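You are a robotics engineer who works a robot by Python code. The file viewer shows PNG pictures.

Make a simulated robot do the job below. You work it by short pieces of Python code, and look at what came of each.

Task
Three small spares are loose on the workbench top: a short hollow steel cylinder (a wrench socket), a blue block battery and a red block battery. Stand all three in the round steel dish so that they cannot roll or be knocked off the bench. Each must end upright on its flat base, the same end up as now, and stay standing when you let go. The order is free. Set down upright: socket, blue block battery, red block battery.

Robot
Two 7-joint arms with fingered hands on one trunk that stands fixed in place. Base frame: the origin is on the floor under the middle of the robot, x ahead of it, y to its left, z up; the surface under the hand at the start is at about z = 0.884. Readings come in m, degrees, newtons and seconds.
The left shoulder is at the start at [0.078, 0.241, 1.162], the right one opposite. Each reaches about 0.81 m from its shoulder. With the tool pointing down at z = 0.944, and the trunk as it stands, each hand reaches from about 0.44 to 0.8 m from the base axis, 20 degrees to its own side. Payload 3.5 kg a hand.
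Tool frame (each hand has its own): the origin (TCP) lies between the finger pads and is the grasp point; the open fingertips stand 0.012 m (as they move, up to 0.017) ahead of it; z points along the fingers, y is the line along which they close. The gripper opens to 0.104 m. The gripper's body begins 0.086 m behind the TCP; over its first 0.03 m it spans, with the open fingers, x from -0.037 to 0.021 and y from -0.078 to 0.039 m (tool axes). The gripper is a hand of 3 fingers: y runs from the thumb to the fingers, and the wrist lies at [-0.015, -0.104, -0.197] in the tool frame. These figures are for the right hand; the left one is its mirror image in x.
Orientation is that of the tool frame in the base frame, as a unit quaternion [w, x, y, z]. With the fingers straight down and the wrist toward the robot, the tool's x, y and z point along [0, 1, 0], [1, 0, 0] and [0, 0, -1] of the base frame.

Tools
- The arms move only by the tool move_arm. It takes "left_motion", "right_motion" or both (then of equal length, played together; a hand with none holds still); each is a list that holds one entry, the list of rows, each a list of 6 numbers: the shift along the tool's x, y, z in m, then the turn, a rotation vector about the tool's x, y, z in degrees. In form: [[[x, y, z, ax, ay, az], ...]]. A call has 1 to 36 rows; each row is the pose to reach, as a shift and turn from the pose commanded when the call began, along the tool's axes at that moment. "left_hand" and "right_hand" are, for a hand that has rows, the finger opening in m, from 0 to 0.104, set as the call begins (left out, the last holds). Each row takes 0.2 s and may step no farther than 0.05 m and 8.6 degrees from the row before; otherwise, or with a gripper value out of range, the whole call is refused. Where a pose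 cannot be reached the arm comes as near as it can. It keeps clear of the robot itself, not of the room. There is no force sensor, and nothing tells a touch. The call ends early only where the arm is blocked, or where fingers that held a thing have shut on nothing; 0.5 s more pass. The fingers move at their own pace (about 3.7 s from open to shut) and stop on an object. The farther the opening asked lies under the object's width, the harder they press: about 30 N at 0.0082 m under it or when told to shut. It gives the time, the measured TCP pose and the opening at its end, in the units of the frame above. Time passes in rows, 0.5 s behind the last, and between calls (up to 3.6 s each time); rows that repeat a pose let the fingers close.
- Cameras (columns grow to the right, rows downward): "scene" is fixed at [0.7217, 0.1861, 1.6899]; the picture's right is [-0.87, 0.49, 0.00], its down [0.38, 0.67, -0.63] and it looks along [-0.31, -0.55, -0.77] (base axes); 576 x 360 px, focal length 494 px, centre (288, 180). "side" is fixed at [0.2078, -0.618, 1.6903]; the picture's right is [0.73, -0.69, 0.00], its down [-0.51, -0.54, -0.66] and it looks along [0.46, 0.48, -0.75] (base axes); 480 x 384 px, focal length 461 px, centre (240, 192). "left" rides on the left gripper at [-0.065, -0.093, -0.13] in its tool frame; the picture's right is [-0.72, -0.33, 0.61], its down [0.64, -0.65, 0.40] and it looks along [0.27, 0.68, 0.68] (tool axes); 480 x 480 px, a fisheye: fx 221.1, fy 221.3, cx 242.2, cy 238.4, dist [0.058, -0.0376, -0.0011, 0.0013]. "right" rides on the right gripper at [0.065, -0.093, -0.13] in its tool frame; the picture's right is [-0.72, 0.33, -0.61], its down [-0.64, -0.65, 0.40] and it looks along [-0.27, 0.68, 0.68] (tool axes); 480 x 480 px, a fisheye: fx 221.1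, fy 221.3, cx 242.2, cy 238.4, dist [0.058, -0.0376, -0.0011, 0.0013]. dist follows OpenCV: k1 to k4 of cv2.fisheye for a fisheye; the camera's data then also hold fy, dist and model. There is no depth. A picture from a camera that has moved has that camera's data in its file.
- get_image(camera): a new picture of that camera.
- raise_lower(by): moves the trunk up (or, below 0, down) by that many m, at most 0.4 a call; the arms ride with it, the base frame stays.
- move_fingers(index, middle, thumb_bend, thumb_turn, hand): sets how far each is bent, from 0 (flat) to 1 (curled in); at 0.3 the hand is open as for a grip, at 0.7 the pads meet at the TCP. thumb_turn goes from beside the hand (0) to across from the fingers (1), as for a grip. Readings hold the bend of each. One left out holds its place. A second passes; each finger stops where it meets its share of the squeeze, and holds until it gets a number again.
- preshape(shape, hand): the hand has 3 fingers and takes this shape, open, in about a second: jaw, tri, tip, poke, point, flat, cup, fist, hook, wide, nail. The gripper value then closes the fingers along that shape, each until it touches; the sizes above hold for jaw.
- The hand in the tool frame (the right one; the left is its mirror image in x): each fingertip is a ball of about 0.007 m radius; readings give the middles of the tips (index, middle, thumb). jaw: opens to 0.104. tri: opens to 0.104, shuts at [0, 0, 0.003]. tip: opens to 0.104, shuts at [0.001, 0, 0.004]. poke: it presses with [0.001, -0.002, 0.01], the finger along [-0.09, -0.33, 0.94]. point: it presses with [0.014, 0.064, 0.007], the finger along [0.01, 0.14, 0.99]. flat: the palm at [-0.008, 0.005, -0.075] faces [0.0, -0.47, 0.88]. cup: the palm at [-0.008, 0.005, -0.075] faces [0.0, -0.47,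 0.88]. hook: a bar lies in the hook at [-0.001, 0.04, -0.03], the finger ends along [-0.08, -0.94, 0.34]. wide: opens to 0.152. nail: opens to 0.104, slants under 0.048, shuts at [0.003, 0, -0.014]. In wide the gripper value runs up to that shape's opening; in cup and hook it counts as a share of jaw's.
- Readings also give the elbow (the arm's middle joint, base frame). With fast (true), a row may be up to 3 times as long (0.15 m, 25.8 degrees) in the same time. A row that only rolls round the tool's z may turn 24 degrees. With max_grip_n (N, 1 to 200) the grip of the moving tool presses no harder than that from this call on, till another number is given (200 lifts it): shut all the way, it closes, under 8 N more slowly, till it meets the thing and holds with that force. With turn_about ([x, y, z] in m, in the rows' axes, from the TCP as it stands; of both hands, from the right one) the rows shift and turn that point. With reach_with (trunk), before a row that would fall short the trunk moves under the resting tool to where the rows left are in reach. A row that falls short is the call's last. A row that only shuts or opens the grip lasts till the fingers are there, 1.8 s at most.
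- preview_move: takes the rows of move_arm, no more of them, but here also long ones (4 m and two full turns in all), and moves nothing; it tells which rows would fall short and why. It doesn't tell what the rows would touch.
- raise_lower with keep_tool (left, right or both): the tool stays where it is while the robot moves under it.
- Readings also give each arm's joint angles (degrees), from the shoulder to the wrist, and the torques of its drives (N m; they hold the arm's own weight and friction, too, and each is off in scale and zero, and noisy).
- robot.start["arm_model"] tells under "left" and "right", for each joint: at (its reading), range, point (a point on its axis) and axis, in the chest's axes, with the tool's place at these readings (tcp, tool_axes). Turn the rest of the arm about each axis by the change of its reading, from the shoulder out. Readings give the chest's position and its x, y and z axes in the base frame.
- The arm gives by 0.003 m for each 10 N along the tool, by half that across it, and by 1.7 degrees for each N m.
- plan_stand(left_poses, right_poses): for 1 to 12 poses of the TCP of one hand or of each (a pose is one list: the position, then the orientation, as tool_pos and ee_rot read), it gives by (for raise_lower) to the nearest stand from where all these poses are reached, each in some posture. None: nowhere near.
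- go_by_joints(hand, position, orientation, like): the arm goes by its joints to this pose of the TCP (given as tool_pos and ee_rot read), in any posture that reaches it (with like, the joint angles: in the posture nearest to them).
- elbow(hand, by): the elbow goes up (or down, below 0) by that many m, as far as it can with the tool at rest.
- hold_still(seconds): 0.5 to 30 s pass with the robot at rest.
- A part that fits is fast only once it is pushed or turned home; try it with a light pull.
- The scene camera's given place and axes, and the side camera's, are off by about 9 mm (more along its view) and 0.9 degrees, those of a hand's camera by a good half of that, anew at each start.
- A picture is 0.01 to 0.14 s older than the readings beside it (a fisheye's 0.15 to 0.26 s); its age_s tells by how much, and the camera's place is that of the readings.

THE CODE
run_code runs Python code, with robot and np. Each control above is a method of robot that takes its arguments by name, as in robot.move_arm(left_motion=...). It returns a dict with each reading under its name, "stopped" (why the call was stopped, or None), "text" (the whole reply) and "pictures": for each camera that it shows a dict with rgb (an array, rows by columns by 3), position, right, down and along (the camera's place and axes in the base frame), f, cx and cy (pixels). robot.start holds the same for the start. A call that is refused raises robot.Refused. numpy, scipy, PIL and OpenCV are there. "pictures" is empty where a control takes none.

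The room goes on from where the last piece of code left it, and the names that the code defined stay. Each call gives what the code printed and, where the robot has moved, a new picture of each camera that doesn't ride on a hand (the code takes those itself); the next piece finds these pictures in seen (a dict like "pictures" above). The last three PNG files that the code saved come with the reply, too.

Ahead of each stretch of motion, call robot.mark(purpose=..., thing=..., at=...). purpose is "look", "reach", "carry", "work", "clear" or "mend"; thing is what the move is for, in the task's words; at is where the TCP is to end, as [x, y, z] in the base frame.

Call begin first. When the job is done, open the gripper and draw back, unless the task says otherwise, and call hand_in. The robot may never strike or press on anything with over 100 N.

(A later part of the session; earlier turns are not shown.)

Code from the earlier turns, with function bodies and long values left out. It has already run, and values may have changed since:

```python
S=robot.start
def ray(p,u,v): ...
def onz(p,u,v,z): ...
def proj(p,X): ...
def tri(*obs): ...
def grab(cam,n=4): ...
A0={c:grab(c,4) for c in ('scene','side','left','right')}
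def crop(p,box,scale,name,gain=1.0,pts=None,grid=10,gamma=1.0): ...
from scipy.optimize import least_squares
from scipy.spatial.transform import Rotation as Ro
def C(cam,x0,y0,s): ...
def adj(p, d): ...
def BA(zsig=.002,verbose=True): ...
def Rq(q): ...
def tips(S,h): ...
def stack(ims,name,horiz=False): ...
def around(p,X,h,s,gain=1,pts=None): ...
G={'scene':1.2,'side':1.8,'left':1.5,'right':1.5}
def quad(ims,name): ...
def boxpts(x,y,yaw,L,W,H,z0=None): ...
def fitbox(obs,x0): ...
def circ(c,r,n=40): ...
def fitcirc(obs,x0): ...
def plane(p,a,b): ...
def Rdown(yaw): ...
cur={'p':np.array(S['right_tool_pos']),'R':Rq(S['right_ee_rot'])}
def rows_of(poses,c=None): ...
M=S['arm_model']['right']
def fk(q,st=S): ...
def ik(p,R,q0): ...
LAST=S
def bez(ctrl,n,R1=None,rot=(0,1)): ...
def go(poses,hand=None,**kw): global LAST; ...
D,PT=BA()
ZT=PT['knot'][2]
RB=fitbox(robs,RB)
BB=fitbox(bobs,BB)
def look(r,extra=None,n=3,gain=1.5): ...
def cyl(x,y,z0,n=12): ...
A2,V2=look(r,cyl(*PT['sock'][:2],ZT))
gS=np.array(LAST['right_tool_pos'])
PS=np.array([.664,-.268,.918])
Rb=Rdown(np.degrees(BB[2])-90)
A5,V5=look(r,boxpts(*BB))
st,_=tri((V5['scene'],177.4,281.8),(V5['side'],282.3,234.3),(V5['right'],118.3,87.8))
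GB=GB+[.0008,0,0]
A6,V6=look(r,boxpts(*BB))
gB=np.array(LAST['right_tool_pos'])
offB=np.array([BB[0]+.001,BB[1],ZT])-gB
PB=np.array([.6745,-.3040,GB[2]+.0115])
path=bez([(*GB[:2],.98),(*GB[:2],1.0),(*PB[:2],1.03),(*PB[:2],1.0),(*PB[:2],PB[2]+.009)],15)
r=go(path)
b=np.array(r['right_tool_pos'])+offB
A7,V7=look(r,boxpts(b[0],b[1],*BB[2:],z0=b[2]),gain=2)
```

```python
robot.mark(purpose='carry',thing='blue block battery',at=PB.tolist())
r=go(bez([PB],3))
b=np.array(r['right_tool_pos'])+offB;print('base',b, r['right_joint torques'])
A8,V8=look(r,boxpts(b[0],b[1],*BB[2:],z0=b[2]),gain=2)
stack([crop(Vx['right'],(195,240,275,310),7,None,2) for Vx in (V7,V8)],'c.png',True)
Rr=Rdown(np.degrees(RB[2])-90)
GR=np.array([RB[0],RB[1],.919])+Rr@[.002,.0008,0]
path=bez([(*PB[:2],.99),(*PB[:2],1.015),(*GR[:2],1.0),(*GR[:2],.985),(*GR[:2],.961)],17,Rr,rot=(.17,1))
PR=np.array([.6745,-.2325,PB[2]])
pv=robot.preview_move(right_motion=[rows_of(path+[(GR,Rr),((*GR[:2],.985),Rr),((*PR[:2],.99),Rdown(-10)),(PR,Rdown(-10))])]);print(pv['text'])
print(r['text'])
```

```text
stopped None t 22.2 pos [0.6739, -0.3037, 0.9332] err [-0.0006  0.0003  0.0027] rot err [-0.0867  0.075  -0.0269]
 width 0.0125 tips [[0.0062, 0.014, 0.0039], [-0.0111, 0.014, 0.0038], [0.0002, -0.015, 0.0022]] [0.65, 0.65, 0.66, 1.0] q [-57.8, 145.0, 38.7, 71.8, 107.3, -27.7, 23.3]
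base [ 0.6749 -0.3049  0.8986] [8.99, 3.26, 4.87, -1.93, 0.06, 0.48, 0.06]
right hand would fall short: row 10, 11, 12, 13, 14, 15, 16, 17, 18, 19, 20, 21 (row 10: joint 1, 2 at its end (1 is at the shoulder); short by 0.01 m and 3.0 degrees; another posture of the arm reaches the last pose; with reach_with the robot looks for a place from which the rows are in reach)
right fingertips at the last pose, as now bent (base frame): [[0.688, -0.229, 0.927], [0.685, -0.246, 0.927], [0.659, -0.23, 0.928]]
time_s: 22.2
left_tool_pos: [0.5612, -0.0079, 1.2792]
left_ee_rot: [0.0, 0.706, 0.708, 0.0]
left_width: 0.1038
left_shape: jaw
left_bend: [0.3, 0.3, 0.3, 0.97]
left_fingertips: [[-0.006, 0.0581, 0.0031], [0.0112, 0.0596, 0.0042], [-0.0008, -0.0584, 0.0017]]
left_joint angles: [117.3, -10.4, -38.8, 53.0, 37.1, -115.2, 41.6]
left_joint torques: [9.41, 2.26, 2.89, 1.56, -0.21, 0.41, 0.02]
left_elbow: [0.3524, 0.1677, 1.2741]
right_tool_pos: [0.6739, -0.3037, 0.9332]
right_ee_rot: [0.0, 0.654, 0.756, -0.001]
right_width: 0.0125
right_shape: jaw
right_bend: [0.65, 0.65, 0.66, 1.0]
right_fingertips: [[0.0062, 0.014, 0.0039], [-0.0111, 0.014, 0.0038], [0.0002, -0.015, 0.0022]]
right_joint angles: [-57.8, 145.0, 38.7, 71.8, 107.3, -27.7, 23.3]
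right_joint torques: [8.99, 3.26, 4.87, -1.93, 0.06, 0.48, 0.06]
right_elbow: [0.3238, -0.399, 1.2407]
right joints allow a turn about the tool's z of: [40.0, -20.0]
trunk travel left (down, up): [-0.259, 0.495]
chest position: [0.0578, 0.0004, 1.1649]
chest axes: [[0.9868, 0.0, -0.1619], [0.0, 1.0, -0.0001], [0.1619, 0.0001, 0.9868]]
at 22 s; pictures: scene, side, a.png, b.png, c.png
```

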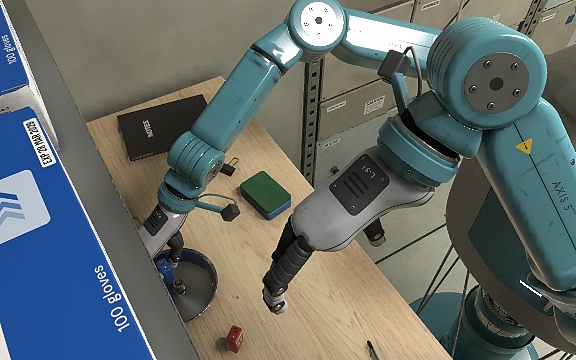

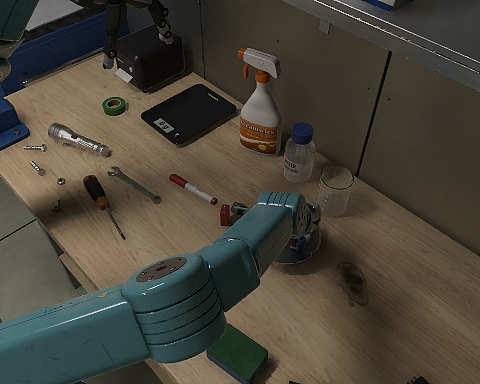

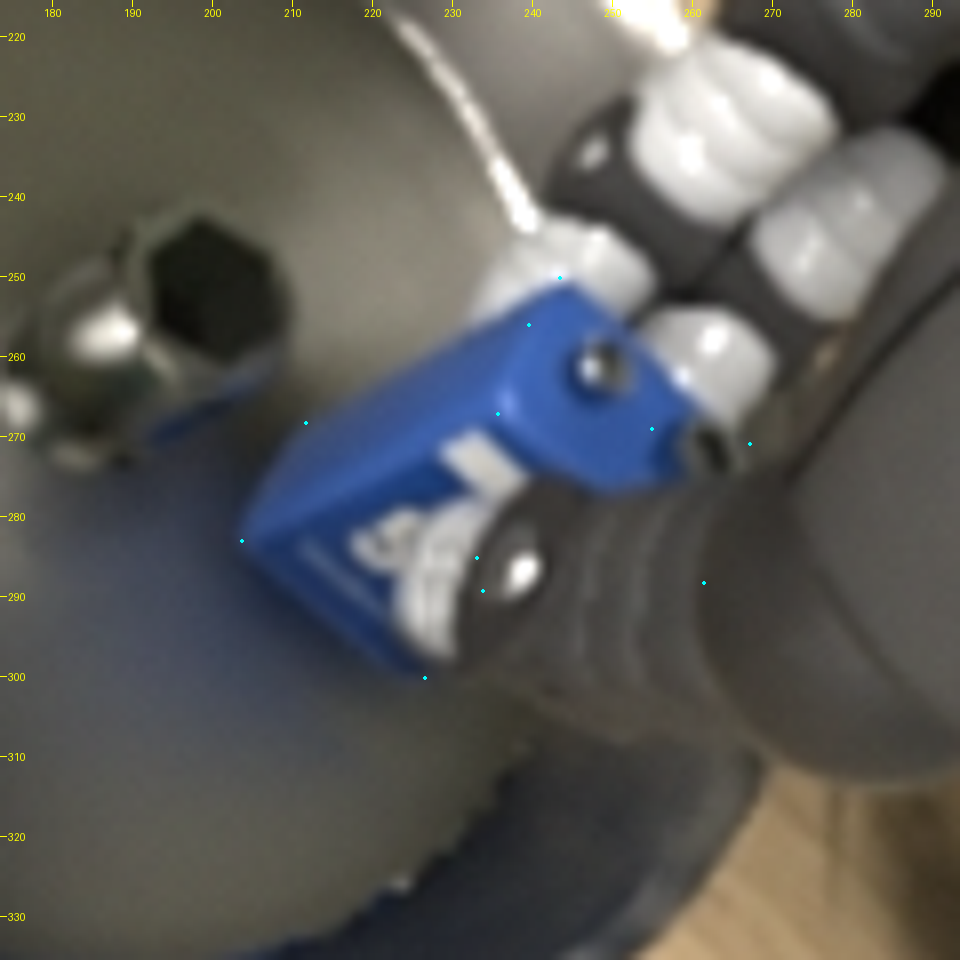

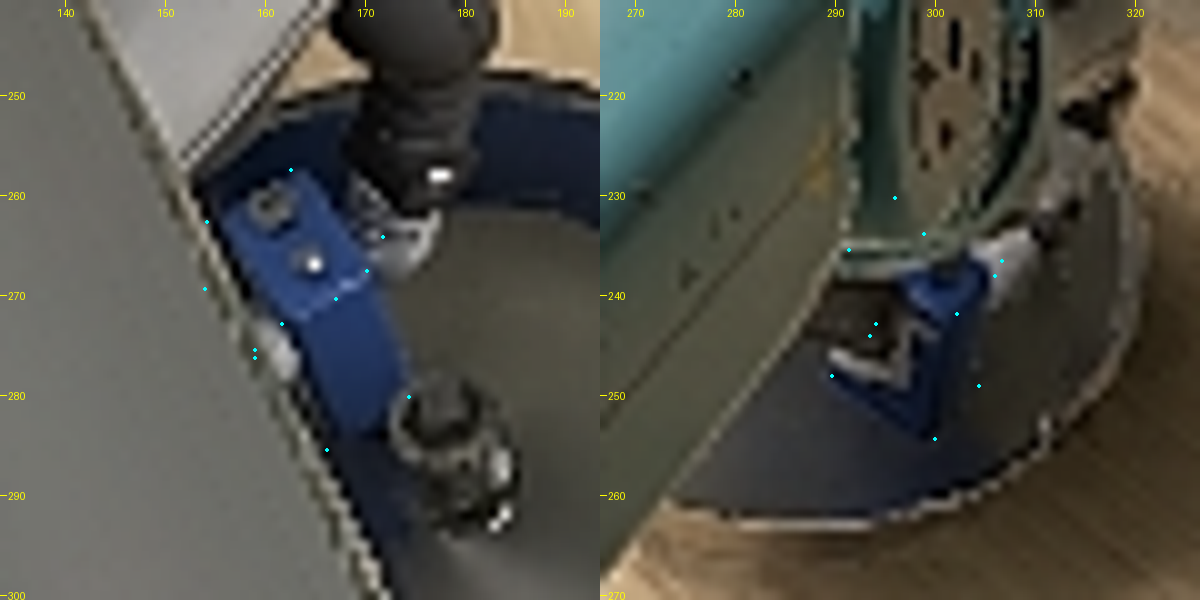

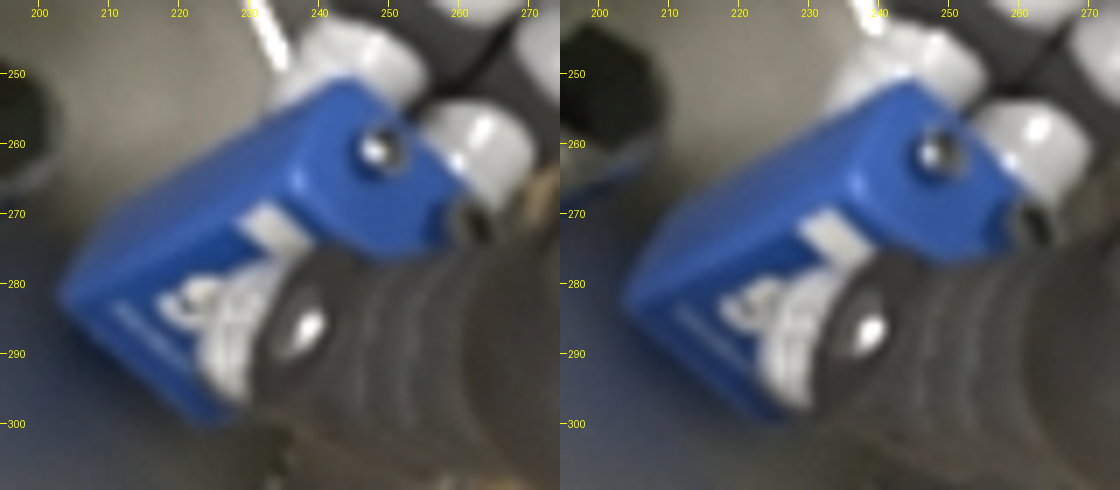

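```python
def pose(p,R): q=Ro.from_matrix(R).as_quat(); return [*map(float,p),float(q[3]),*map(float,q[:3])]
curL={'p':np.array(S['left_tool_pos']),'R':Rq(S['left_ee_rot'])}
GRl=np.array([RB[0],RB[1],.919])+Rr@[-.002,.0008,0]
for yaw,PRl in [(-50.6,(.672,-.234)),(-40,(.672,-.234)),(-30,(.668,-.233))]:
    ps=[((*GRl[:2],.961),Rr),(GRl,Rr),((*GRl[:2],.985),Rr),((*PRl,.985),Rdown(yaw)),((*PRl,.931),Rdown(yaw))]
    print(yaw,robot.plan_stand(left_poses=[pose(*x) for x in ps])['text'])
    print(robot.preview_move(left_motion=[rows_of(ps,curL)],right_motion=[rows_of([((*PB[:2],1.0),Rb)]+[((.52,-.5,1.05),Rb)]*4)])['text'])
ps=[((*GR[:2],.961),Rr),(GR,Rr),((*GR[:2],.985),Rr),((*PR[:2],.99),Rdown(-10)),(PR,Rdown(-10))]
print('right',robot.plan_stand(right_poses=[pose(*x) for x in ps])['text'])
R39=Rdown(39.4)
print(robot.preview_move(right_motion=[rows_of([((*PB[:2],.99),Rb),((*GR[:2],.98),R39),(GR,R39),((*GR[:2],.985),R39),((*PR[:2],.99),R39),(PR,R39)])])['text'])
```

```text
-50.6 by: None
left hand would fall short: row 4, 5 (row 4: joint 2 at its end (1 is at the shoulder); short by 0.087 m and 0.0 degrees; no clear posture reaches the last pose from here; with reach_with the robot looks for a place from which the rows are in reach)
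left fingertips at the last pose, as now bent (base frame): [[0.704, -0.282, 0.928], [0.718, -0.272, 0.927], [0.634, -0.188, 0.929]]
right fingertips at the last pose, as now bent (base frame): [[0.532, -0.492, 1.046], [0.534, -0.509, 1.046], [0.505, -0.502, 1.047]]
-40 by: None
left hand would fall short: row 4, 5 (row 4: joint 2 at its end (1 is at the shoulder); short by 0.085 m and 8.0 degrees; no clear posture reaches the last pose from here; with reach_with the robot looks for a place from which the rows are in reach)
left fingertips at the last pose, as now bent (base frame): [[0.712, -0.275, 0.928], [0.724, -0.263, 0.927], [0.627, -0.195, 0.929]]
right fingertips at the last pose, as now bent (base frame): [[0.532, -0.492, 1.046], [0.534, -0.509, 1.046], [0.505, -0.502, 1.047]]
-30 by: None
left hand would fall short: row 4, 5 (row 4: joint 2 at its end (1 is at the shoulder); short by 0.08 m and 16.0 degrees; no clear posture reaches the last pose from here; with reach_with the robot looks for a place from which the rows are in reach)
left fingertips at the last pose, as now bent (base frame): [[0.715, -0.267, 0.928], [0.724, -0.252, 0.927], [0.617, -0.203, 0.929]]
right fingertips at the last pose, as now bent (base frame): [[0.532, -0.492, 1.046], [0.534, -0.509, 1.046], [0.505, -0.502, 1.047]]
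right by: -0.1
right hand would fall short: row 3, 6 (row 3: joint 1, 2 at its end (1 is at the shoulder); short by 0.021 m and 0.0 degrees; another posture of the arm reaches the last pose; with reach_with the robot looks for a place from which the rows are in reach)
right fingertips at the last pose, as now bent (base frame): [[0.68, -0.219, 0.927], [0.691, -0.233, 0.927], [0.662, -0.242, 0.928]]
at 22 s; pictures: scene, side
```

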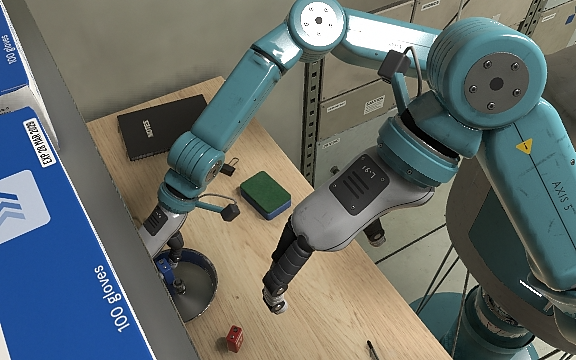

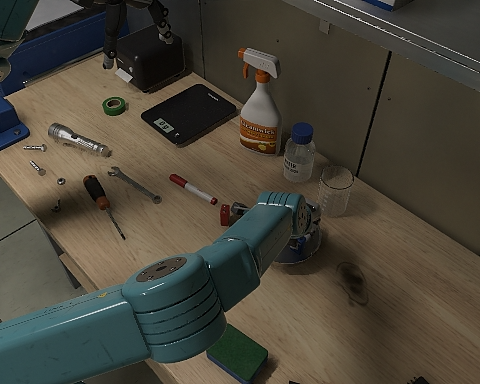

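```python
R39=Rdown(np.degrees(RB[2]))
GR=np.array([RB[0],RB[1],.920])+R39@[.0022,.0008,0]
PR=np.array([.647,-.241,.9325])+R39@[.0022,.0008,0]
def ik2(p,R,q0,st):
    lo,hi=np.array(M['range']).T
    def f(q):
        a,B,_=fk(q,st);return np.concatenate([(a-p)*1000,np.degrees(Ro.from_matrix(B.T@R).as_rotvec())*3,.1*np.maximum(0,15-np.minimum(q-lo,hi-q))])
    s=least_squares(f,np.clip(q0,lo+.1,hi-.1),bounds=(lo,hi));return s.x,np.abs(s.fun[:6]).max()
q0=np.array(LAST['right_joint angles'])
for dz in (0,.04,.06,.08,.1,.15):
    print(dz,[ (np.round(a),round(e,1)) for a,e in (ik2(X+[0,0,dz],R39,q0,LAST) for X in (GR,PR))])
for dz in (.05,.08):
    up=np.array([0,0,dz])
    path=bez([(*PB[:2],.99),(*PB[:2],1.02),(*GR[:2],.975+dz),(*GR[:2],.962+dz)],13,R39,rot=(.2,1))
    print(dz,robot.preview_move(right_motion=[rows_of(path+[(GR+up,R39),(GR+up+[0,0,.07],R39),(PR+up+[0,0,.06],R39),(PR+up,R39)])])['text'])
print(robot.plan_stand(right_poses=[pose(X,R39) for X in (GR,PR,GR+[0,0,.07],PR+[0,0,.06])])['text'])
```

```text
0 [(array([-66., 147.,  58.,  84.,  99., -30.,  10.]), np.float64(4.0)), (array([-61., 145.,  46.,  72., 136., -32., -28.]), np.float64(0.0))]
0.04 [(array([-64., 147.,  63.,  82., 102., -38.,   7.]), np.float64(0.1)), (array([-58., 143.,  50.,  72., 131., -37., -24.]), np.float64(0.0))]
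0.06 [(array([-62., 147.,  63.,  82., 104., -39.,   6.]), np.float64(0.1)), (array([-57., 142.,  53.,  72., 129., -41., -22.]), np.float64(0.0))]
0.08 [(array([-60., 147.,  64.,  82., 106., -42.,   5.]), np.float64(0.1)), (array([-56., 142.,  55.,  71., 127., -44., -21.]), np.float64(0.0))]
0.1 [(array([-59., 147.,  65.,  81., 108., -44.,   5.]), np.float64(0.0)), (array([-56., 142.,  58.,  70., 126., -47., -20.]), np.float64(0.0))]
0.15 [(array([-57., 147.,  71.,  78., 108., -52.,   3.]), np.float64(0.1)), (array([-55., 142.,  65.,  66., 123., -56., -19.]), np.float64(0.0))]
0.05 every row is in reach
right fingertips at the last pose, as now bent (base frame): [[0.652, -0.226, 0.979], [0.663, -0.239, 0.979], [0.634, -0.248, 0.98]]
0.08 every row is in reach
right fingertips at the last pose, as now bent (base frame): [[0.652, -0.226, 1.009], [0.663, -0.239, 1.009], [0.634, -0.248, 1.01]]
by: -0.1
at 22 s; pictures: scene, side
```

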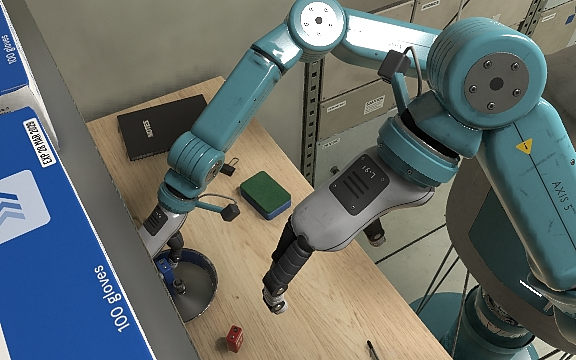

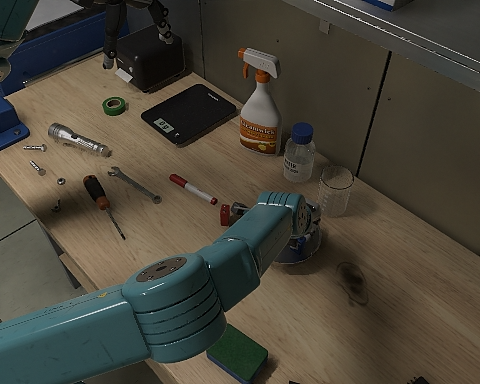

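```python
robot.mark(purpose='clear',thing='blue block battery',at=[*PB[:2].tolist(),.99])
r=go([(PB,cur['R'])],hand=.052)
robot.mark(purpose='reach',thing='red block battery',at=GR.tolist())
path=bez([(*PB[:2],1.0),(*PB[:2],1.045),(*GR[:2],1.047)],11,R39,rot=(.2,1))
print(np.array([p for p,_ in path]))
r=go(path)
if r['stopped'] is None and np.linalg.norm(np.array(r['right_tool_pos'])-cur['p'])<.006:
    r=robot.raise_lower(by=-.08);LAST=r;print(r['text'])
A9,V9=look(r,boxpts(*RB))
quad([around(V9[c],b+[0,0,.02],24,10,G[c]*1.4,boxpts(b[0],b[1],*BB[2:],z0=.898)) for c in V9],'c.png')
```

```text
stopped None t 23.8 pos [0.6731, -0.3029, 0.9306] err [-0.0014  0.0011  0.0001] rot err [-0.0117  0.1617 -0.0269]
 width 0.0491 tips [[0.0065, 0.0332, 0.0044], [-0.0115, 0.0335, 0.0036], [0.0, -0.0344, 0.0034]] [0.5, 0.5, 0.51, 1.0] q [-58.0, 145.1, 38.7, 71.7, 107.3, -27.7, 23.3]
[[ 0.6745 -0.304   0.9399]
 [ 0.6744 -0.3036  0.9566]
 [ 0.6736 -0.3011  0.9794]
 [ 0.6704 -0.2908  1.005 ]
 [ 0.6634 -0.2684  1.0249]
 [ 0.6545 -0.2397  1.0362]
 [ 0.6454 -0.2105  1.0421]
 [ 0.6371 -0.184   1.045 ]
 [ 0.6303 -0.1621  1.0463]
 [ 0.6253 -0.1461  1.0468]
 [ 0.6225 -0.1372  1.047 ]]
stopped None t 26.4 pos [0.6205, -0.1374, 1.0474] err [-0.002  -0.0002  0.0004] rot err [-0.3051 -0.1093 -0.0799]
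 width 0.0494 tips [[0.0065, 0.0332, 0.0044], [-0.0115, 0.0335, 0.0036], [0.0, -0.0344, 0.0034]] [0.5, 0.5, 0.51, 1.0] q [-56.7, 146.7, 67.3, 81.1, 107.8, -47.9, 4.9]
time_s: 27.9
left_tool_pos: [0.5608, -0.0075, 1.2007]
left_ee_rot: [0.0, 0.706, 0.708, 0.001]
left_width: 0.1038
left_shape: jaw
left_bend: [0.3, 0.3, 0.3, 0.97]
left_fingertips: [[-0.006, 0.0581, 0.0031], [0.0112, 0.0596, 0.0042], [-0.0008, -0.0584, 0.0017]]
left_joint angles: [125.3, -3.7, -50.7, 62.8, 54.3, -115.5, 52.6]
left_joint torques: [9.05, 2.22, 3.45, 0.17, -0.32, 0.42, 0.05]
left_elbow: [0.3787, 0.1977, 1.2075]
right_tool_pos: [0.6212, -0.1372, 0.9681]
right_ee_rot: [-0.002, 0.429, 0.903, -0.001]
right_width: 0.0494
right_shape: jaw
right_bend: [0.5, 0.5, 0.51, 1.0]
right_fingertips: [[0.0065, 0.0332, 0.0044], [-0.0115, 0.0335, 0.0036], [0.0, -0.0344, 0.0034]]
right_joint angles: [-44.2, 145.5, 57.9, 89.4, 111.6, -42.2, 8.1]
right_joint torques: [9.17, 2.46, 6.39, -2.26, 0.02, 0.81, 0.03]
right_elbow: [0.3412, -0.3912, 1.2075]
trunk travel left (down, up): [-0.179, 0.575]
chest position: [0.0858, -0.0006, 1.0862]
chest axes: [[0.9704, 0.0, -0.2414], [0.0, 1.0, 0.0], [0.2414, 0.0, 0.9704]]
at 28 s; pictures: scene, side, a.png, b.png, c.png
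```

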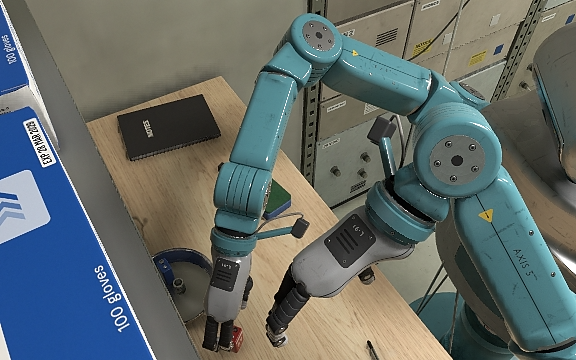

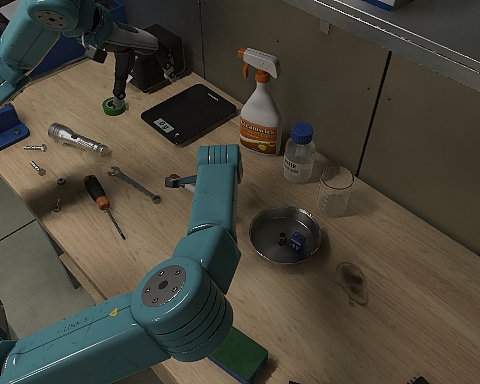

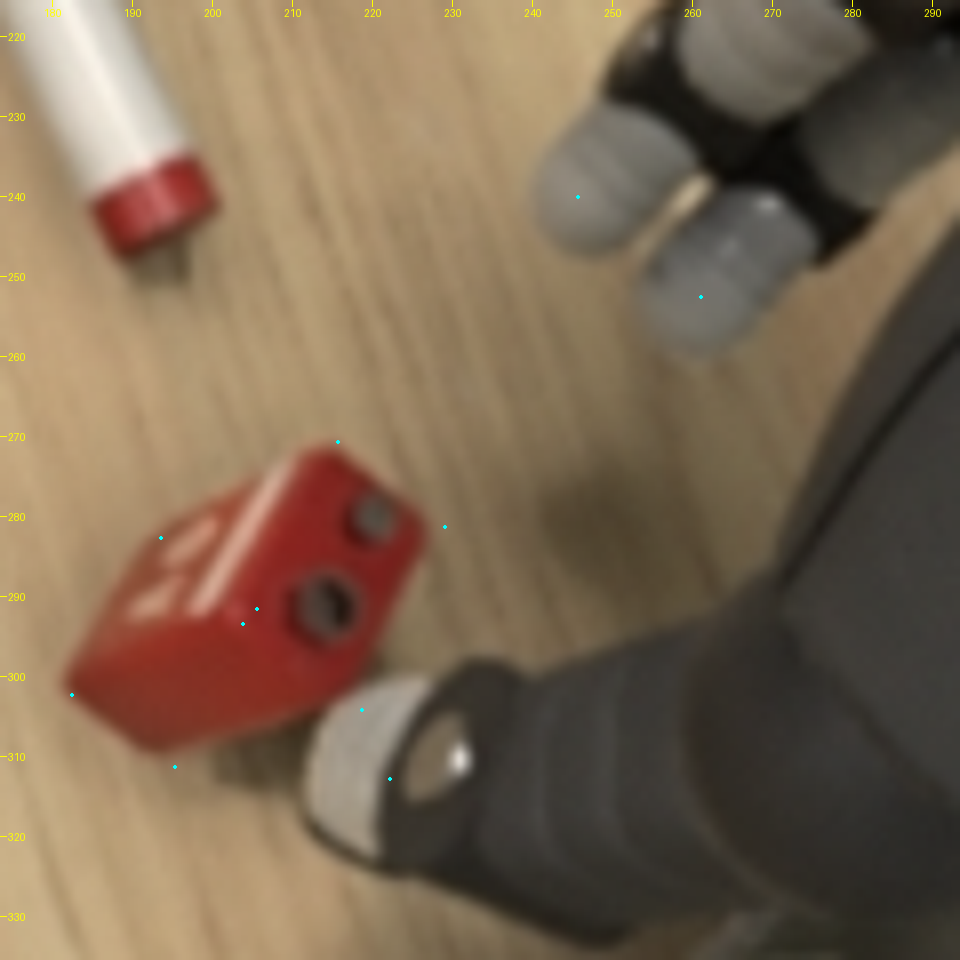

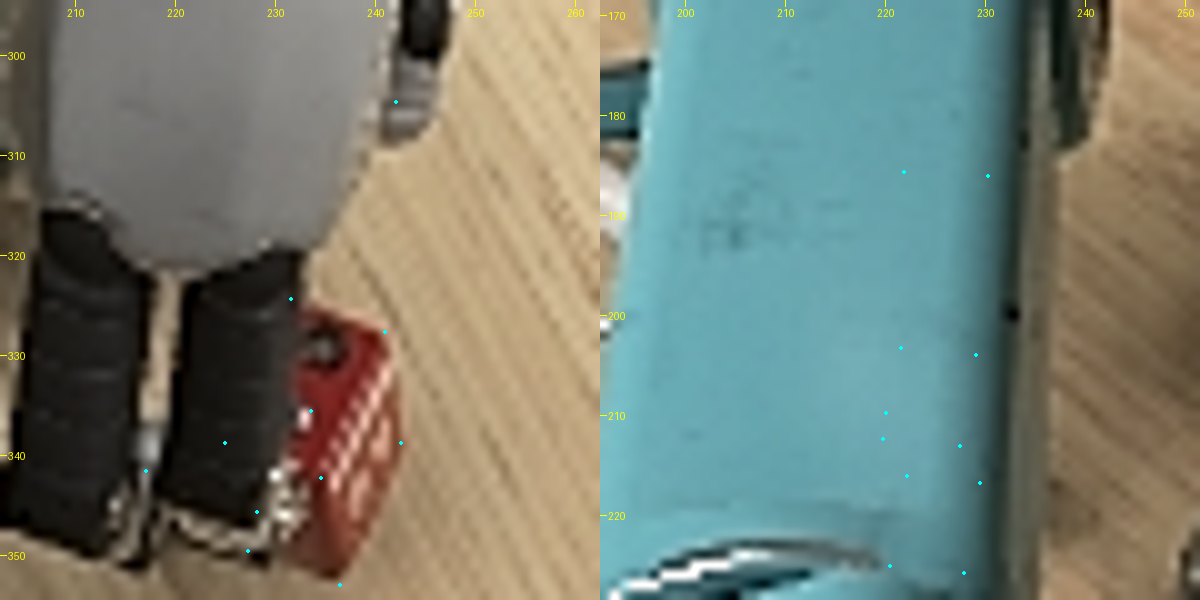

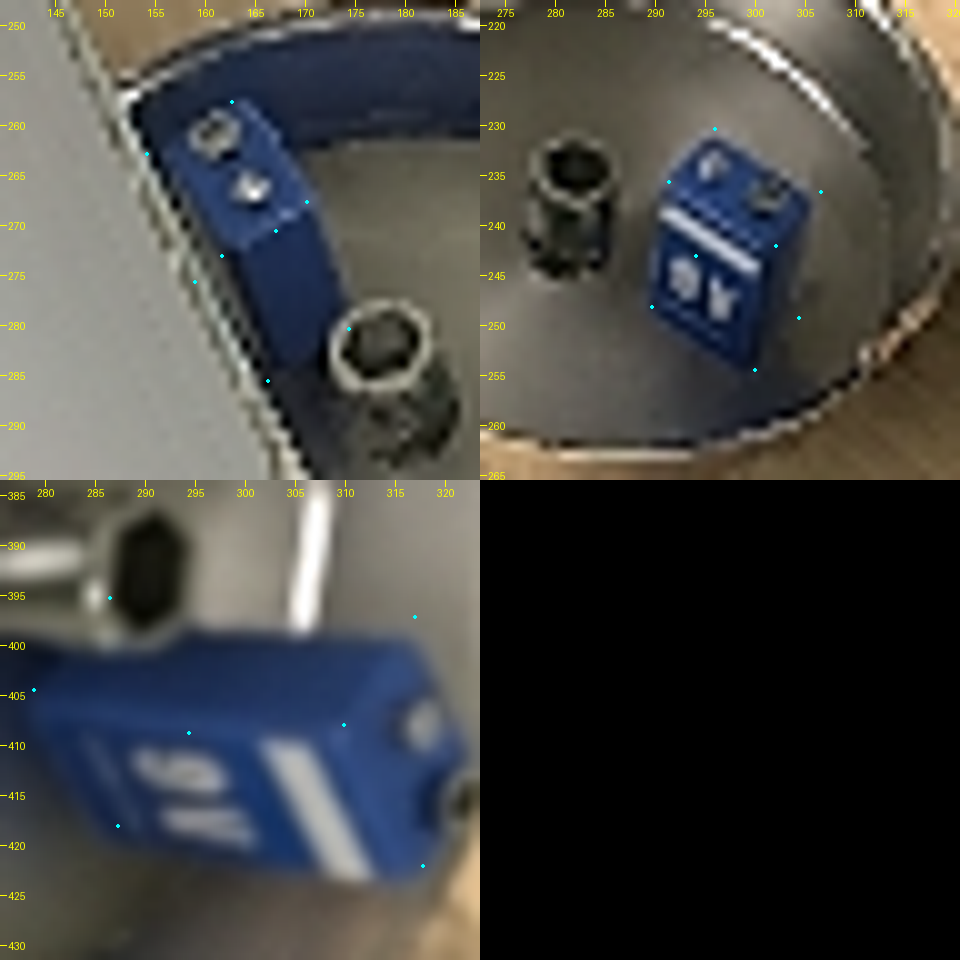

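```python
cur['p']=cur['p']-[0,0,.08]
def fitxy(p,pts,x0,z0=None):
    def f(x):
        q=proj(p,boxpts(*x,*x0[3:],z0=z0));return np.ravel([(q-t)[np.argmin(((q-t)**2).sum(1))] for t in pts])
    s=least_squares(f,x0[:3],x_scale=[.001,.001,.1]);print(s.x,np.degrees(s.x[2]),np.abs(s.fun).max());return s.x
x=fitxy(V9['right'],[(214,270),(228,280.7),(180.5,301),(193,310.5),(192.5,282.5),(202.5,292)],RB)
t=[onz(V9['right'],*u,.9315) for u in[(220.3,280.3),(214.8,291.3)]];print(t,np.mean(t,0))
# the tool's place as the picture's own data give it
c0=A0['right'];R0=Rq(S['right_ee_rot'])
offs=[Rd.T@(A['right']['position']-np.array(p)) for A,p,Rd in [(A0,S['right_tool_pos'],R0),(A2,gS,Rdown(0)),(A6,gB,Rb),(A9,LAST['right_tool_pos'],Rq(LAST['right_ee_rot']))]];print(offs)
print('battery in tool',Rq(LAST['right_ee_rot']).T@(np.array([x[0],x[1],.916])-LAST['right_tool_pos']), R39.T@(np.array([x[0],x[1],.916])-LAST['right_tool_pos']))
print(robot.preview_move(right_motion=[rows_of(bez([GR],4)+[(GR+[0,0,.07],R39),(PR+[0,0,.06],R39),(PR,R39),(PR+[0,0,.07],R39),((.52,-.36,1.06),R39)])])['text'])
```

```text
[ 0.6219 -0.1381  0.6583] 37.71720678895327 0.7170007839789889
[array([ 0.6274, -0.1345,  0.9315]), array([ 0.6178, -0.1422,  0.9315])] [ 0.6226 -0.1384  0.9315]
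[array([ 0.0642, -0.0942, -0.1309]), array([ 0.0635, -0.0929, -0.1295]), array([ 0.0647, -0.0927, -0.1292]), array([ 0.0646, -0.0944, -0.1304])]
battery in tool [-0.0013  0.0002  0.0521] [-0.0011 -0.      0.0521]
every row is in reach
right fingertips at the last pose, as now bent (base frame): [[0.541, -0.335, 1.056], [0.551, -0.348, 1.056], [0.493, -0.382, 1.057]]
at 28 s; pictures: scene, side
```

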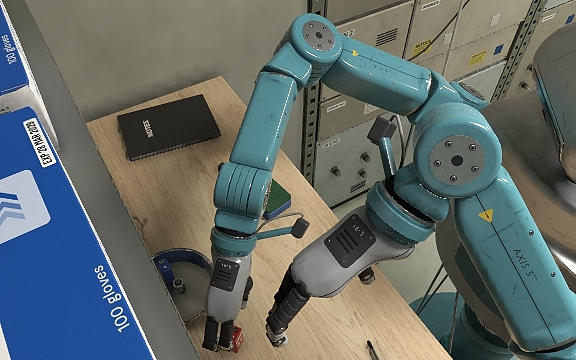

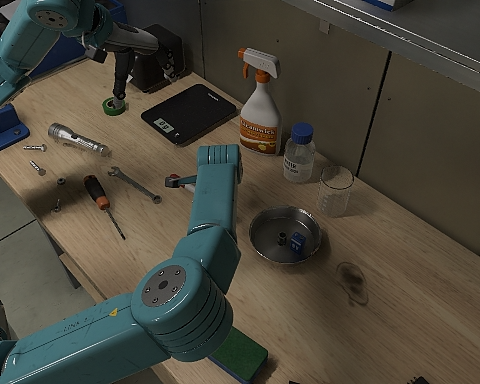

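```python
R39=Rdown(38.7)
GR=GR+R39@[.0008,0,0]
robot.mark(purpose='reach',thing='red block battery',at=GR.tolist())
r=go(bez([GR],4,R39))
A10,V10=look(r,boxpts(.6224,-.1384,np.radians(38.5),*RB[3:]))
```

```text
stopped None t 29.2 pos [0.6196, -0.1357, 0.9208] err [-0.0024  0.0008  0.0008] rot err [ 0.0496  0.1033 -0.0358]
 width 0.0494 tips [[0.0065, 0.0332, 0.0044], [-0.0115, 0.0335, 0.0036], [0.0, -0.0344, 0.0034]] [0.5, 0.5, 0.51, 1.0] q [-48.5, 145.1, 56.7, 91.9, 104.4, -37.5, 13.3]
at 29 s; pictures: scene, side, a.png, b.png
```

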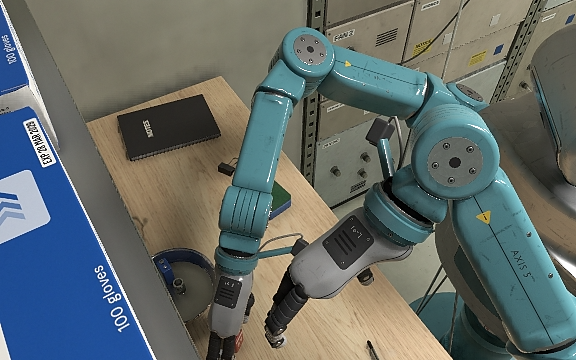

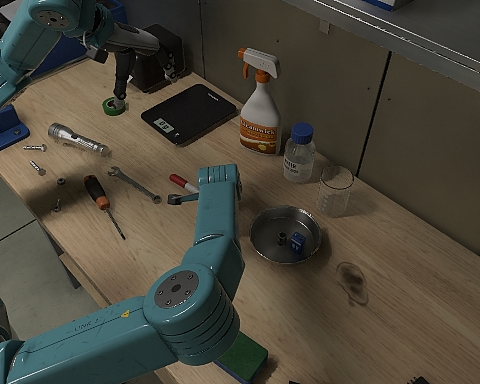

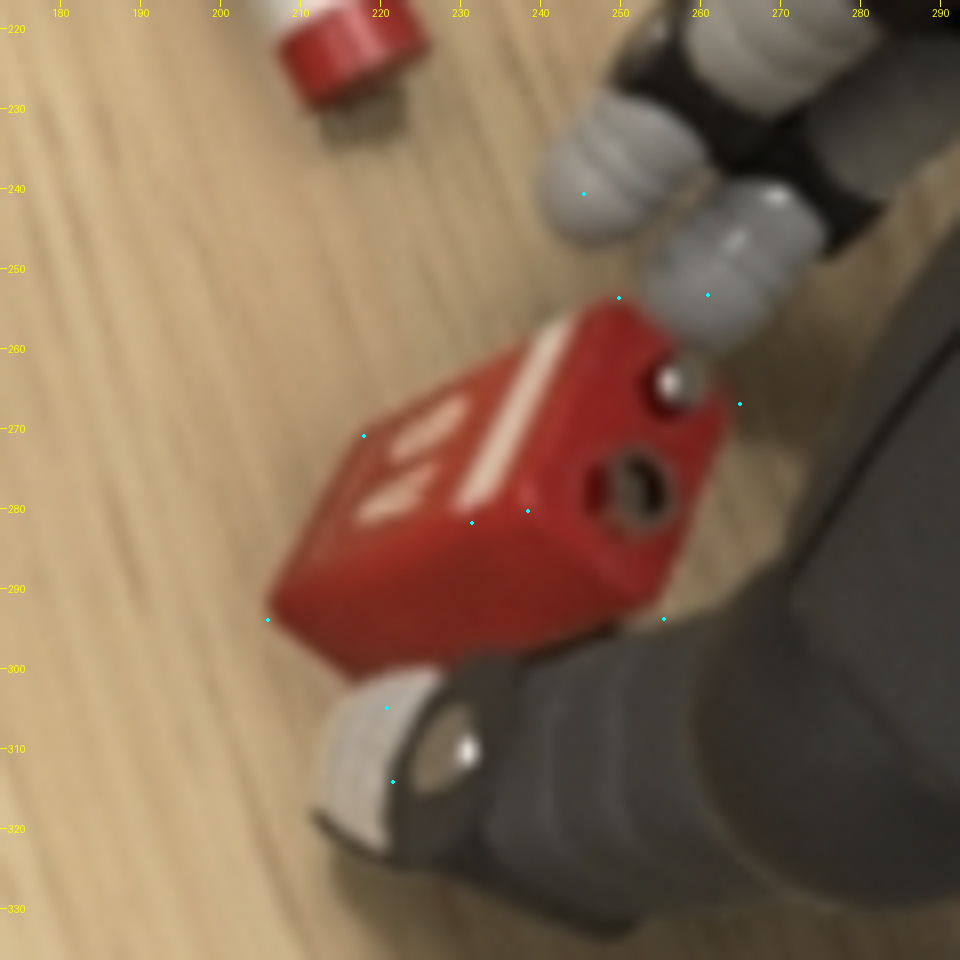

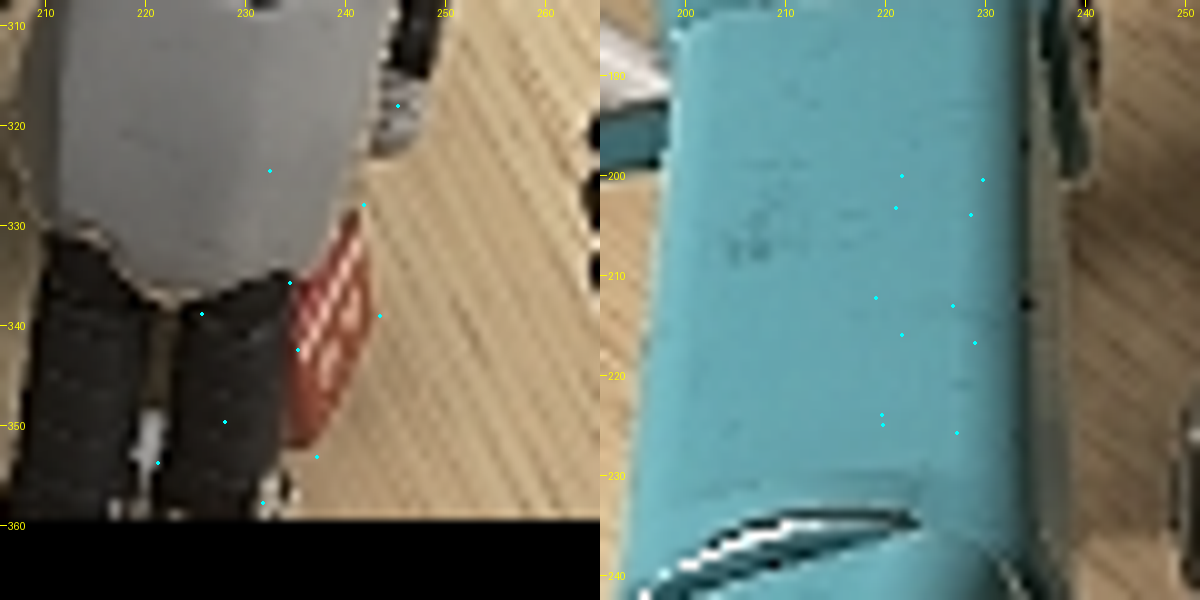

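```python
r=go([(GR,cur['R'])],hand=0.0,max_grip_n=8)
A11,V11=look(r,boxpts(.6224,-.1384,np.radians(38.5),*RB[3:]))
stack([crop(Vx['right'],(195,235,280,310),7,None,2) for Vx in (V10,V11)],'c.png',True)
```

```text
stopped None t 31.1 pos [0.6196, -0.1356, 0.9205] err [-0.0024  0.0009  0.0005] rot err [0.0496 0.1032 0.0139]
 width 0.0226 tips [[0.0061, 0.0186, 0.0038], [-0.011, 0.0169, 0.0037], [-0.0002, -0.019, 0.0031]] [0.61, 0.62, 0.61, 1.0] q [-48.5, 145.1, 56.7, 92.0, 104.3, -37.4, 13.4]
at 31 s; pictures: scene, side, a.png, b.png, c.png
```

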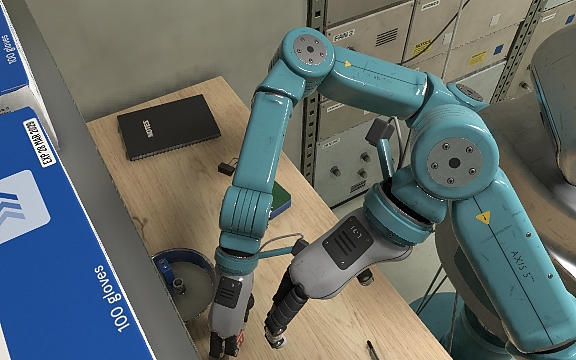

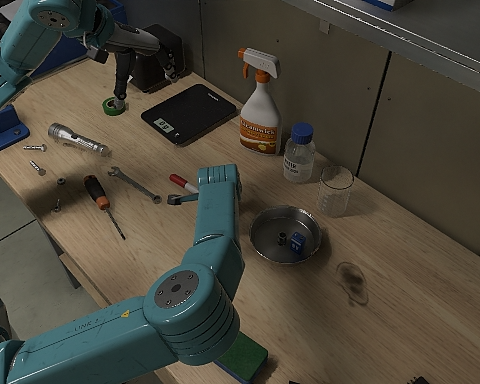

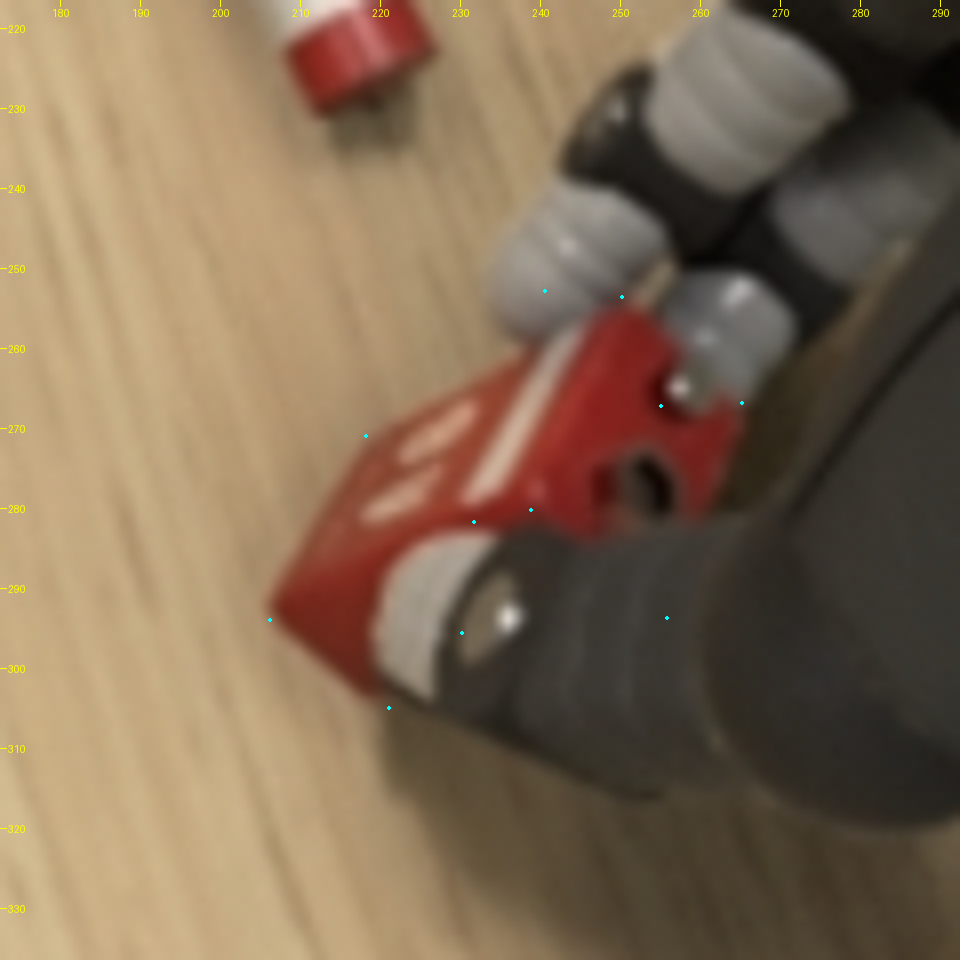

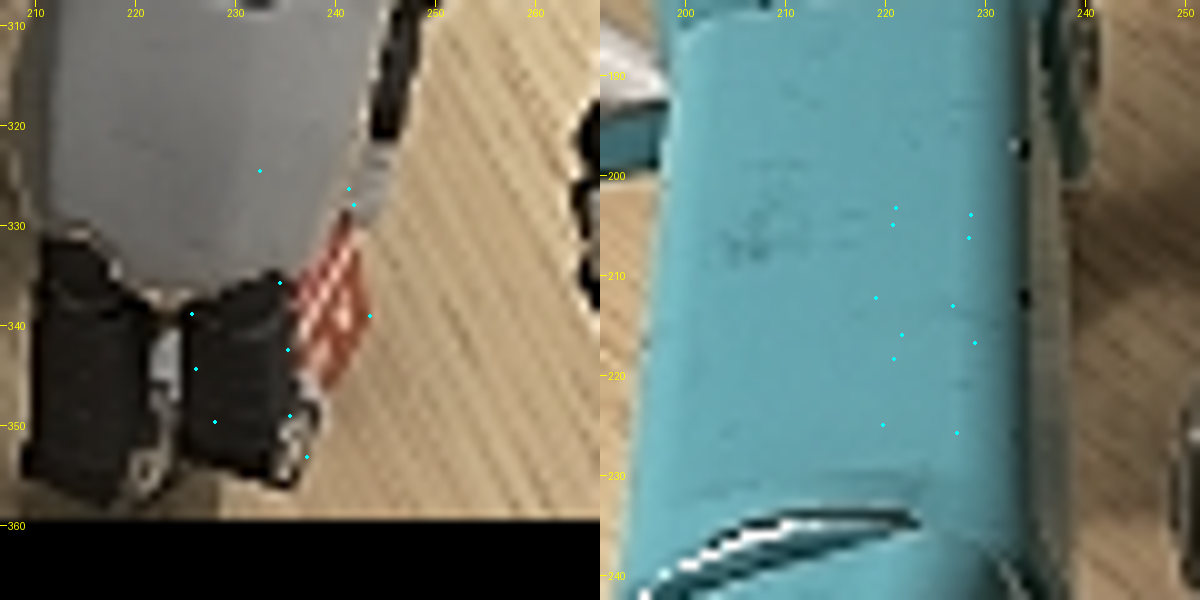

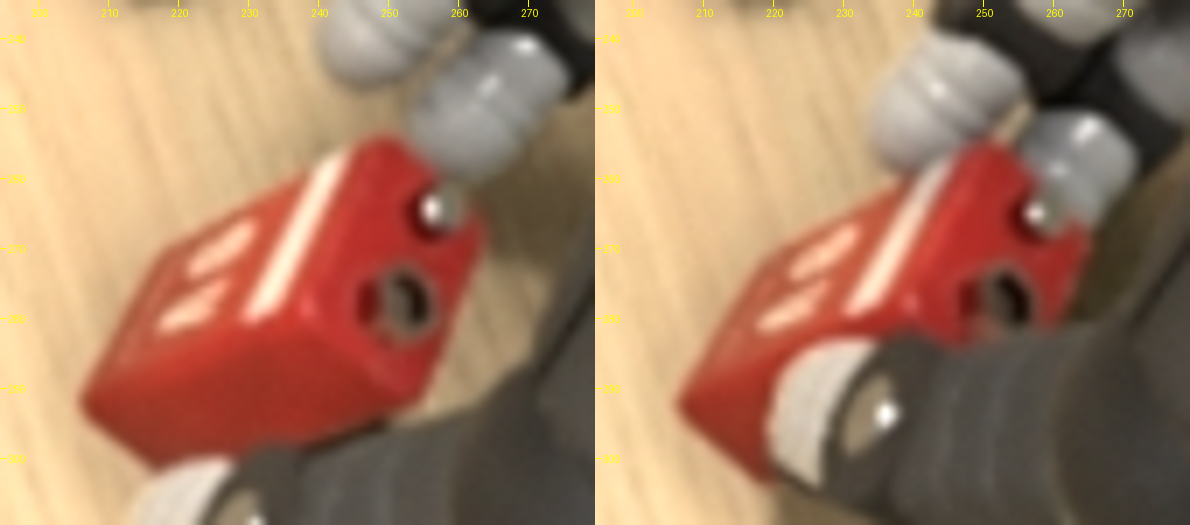

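```python
gR=np.array(LAST['right_tool_pos']);offR=np.array([.6226,-.1386,ZT])-gR
PR=np.array([.6475,-.2385,GR[2]+.0117])
robot.mark(purpose='carry',thing='red block battery',at=PR.tolist())
path=bez([(*GR[:2],.98),(*GR[:2],1.0),(*PR[:2],1.01),(*PR[:2],.99),(*PR[:2],PR[2]+.010)],13)
print(np.array([p for p,_ in path]))
r=go(path)
b2=np.array(r['right_tool_pos'])+offR;print('base',b2, r['right_joint torques'])
A12,V12=look(r,np.vstack([boxpts(b2[0],b2[1],np.radians(37),*RB[3:],z0=b2[2]),circ([*PT['dish'][:2],.898],.062,60)]),gain=2)
stack([crop(Vx['right'],(195,235,280,310),7,None,2) for Vx in (V11,V12)],'c.png',True)
```

```text
[[ 0.622  -0.1365  0.9258]
 [ 0.6221 -0.1367  0.9357]
 [ 0.6223 -0.1378  0.9493]
 [ 0.6234 -0.1422  0.9654]
 [ 0.6262 -0.1534  0.9805]
 [ 0.6306 -0.1709  0.9903]
 [ 0.6356 -0.191   0.9944]
 [ 0.6406 -0.2109  0.9931]
 [ 0.6448 -0.2275  0.9849]
 [ 0.6469 -0.236   0.9708]
 [ 0.6474 -0.2382  0.9574]
 [ 0.6475 -0.2385  0.9475]
 [ 0.6475 -0.2385  0.9417]]
stopped None t 34.0 pos [0.6462, -0.2391, 0.9427] err [-0.0013 -0.0006  0.001 ] rot err [-0.0537  0.1528  0.0139]
 width 0.0207 tips [[0.0061, 0.0186, 0.0038], [-0.011, 0.0169, 0.0037], [-0.0001, -0.02, 0.0028]] [0.62, 0.62, 0.62, 1.0] q [-50.9, 135.1, 61.4, 81.5, 115.5, -46.4, -10.8]
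base [ 0.6492 -0.2421  0.9071] [9.64, 2.28, 7.27, -1.24, 0.16, 0.8, 0.08]
at 34 s; pictures: scene, side, a.png, b.png, c.png
```

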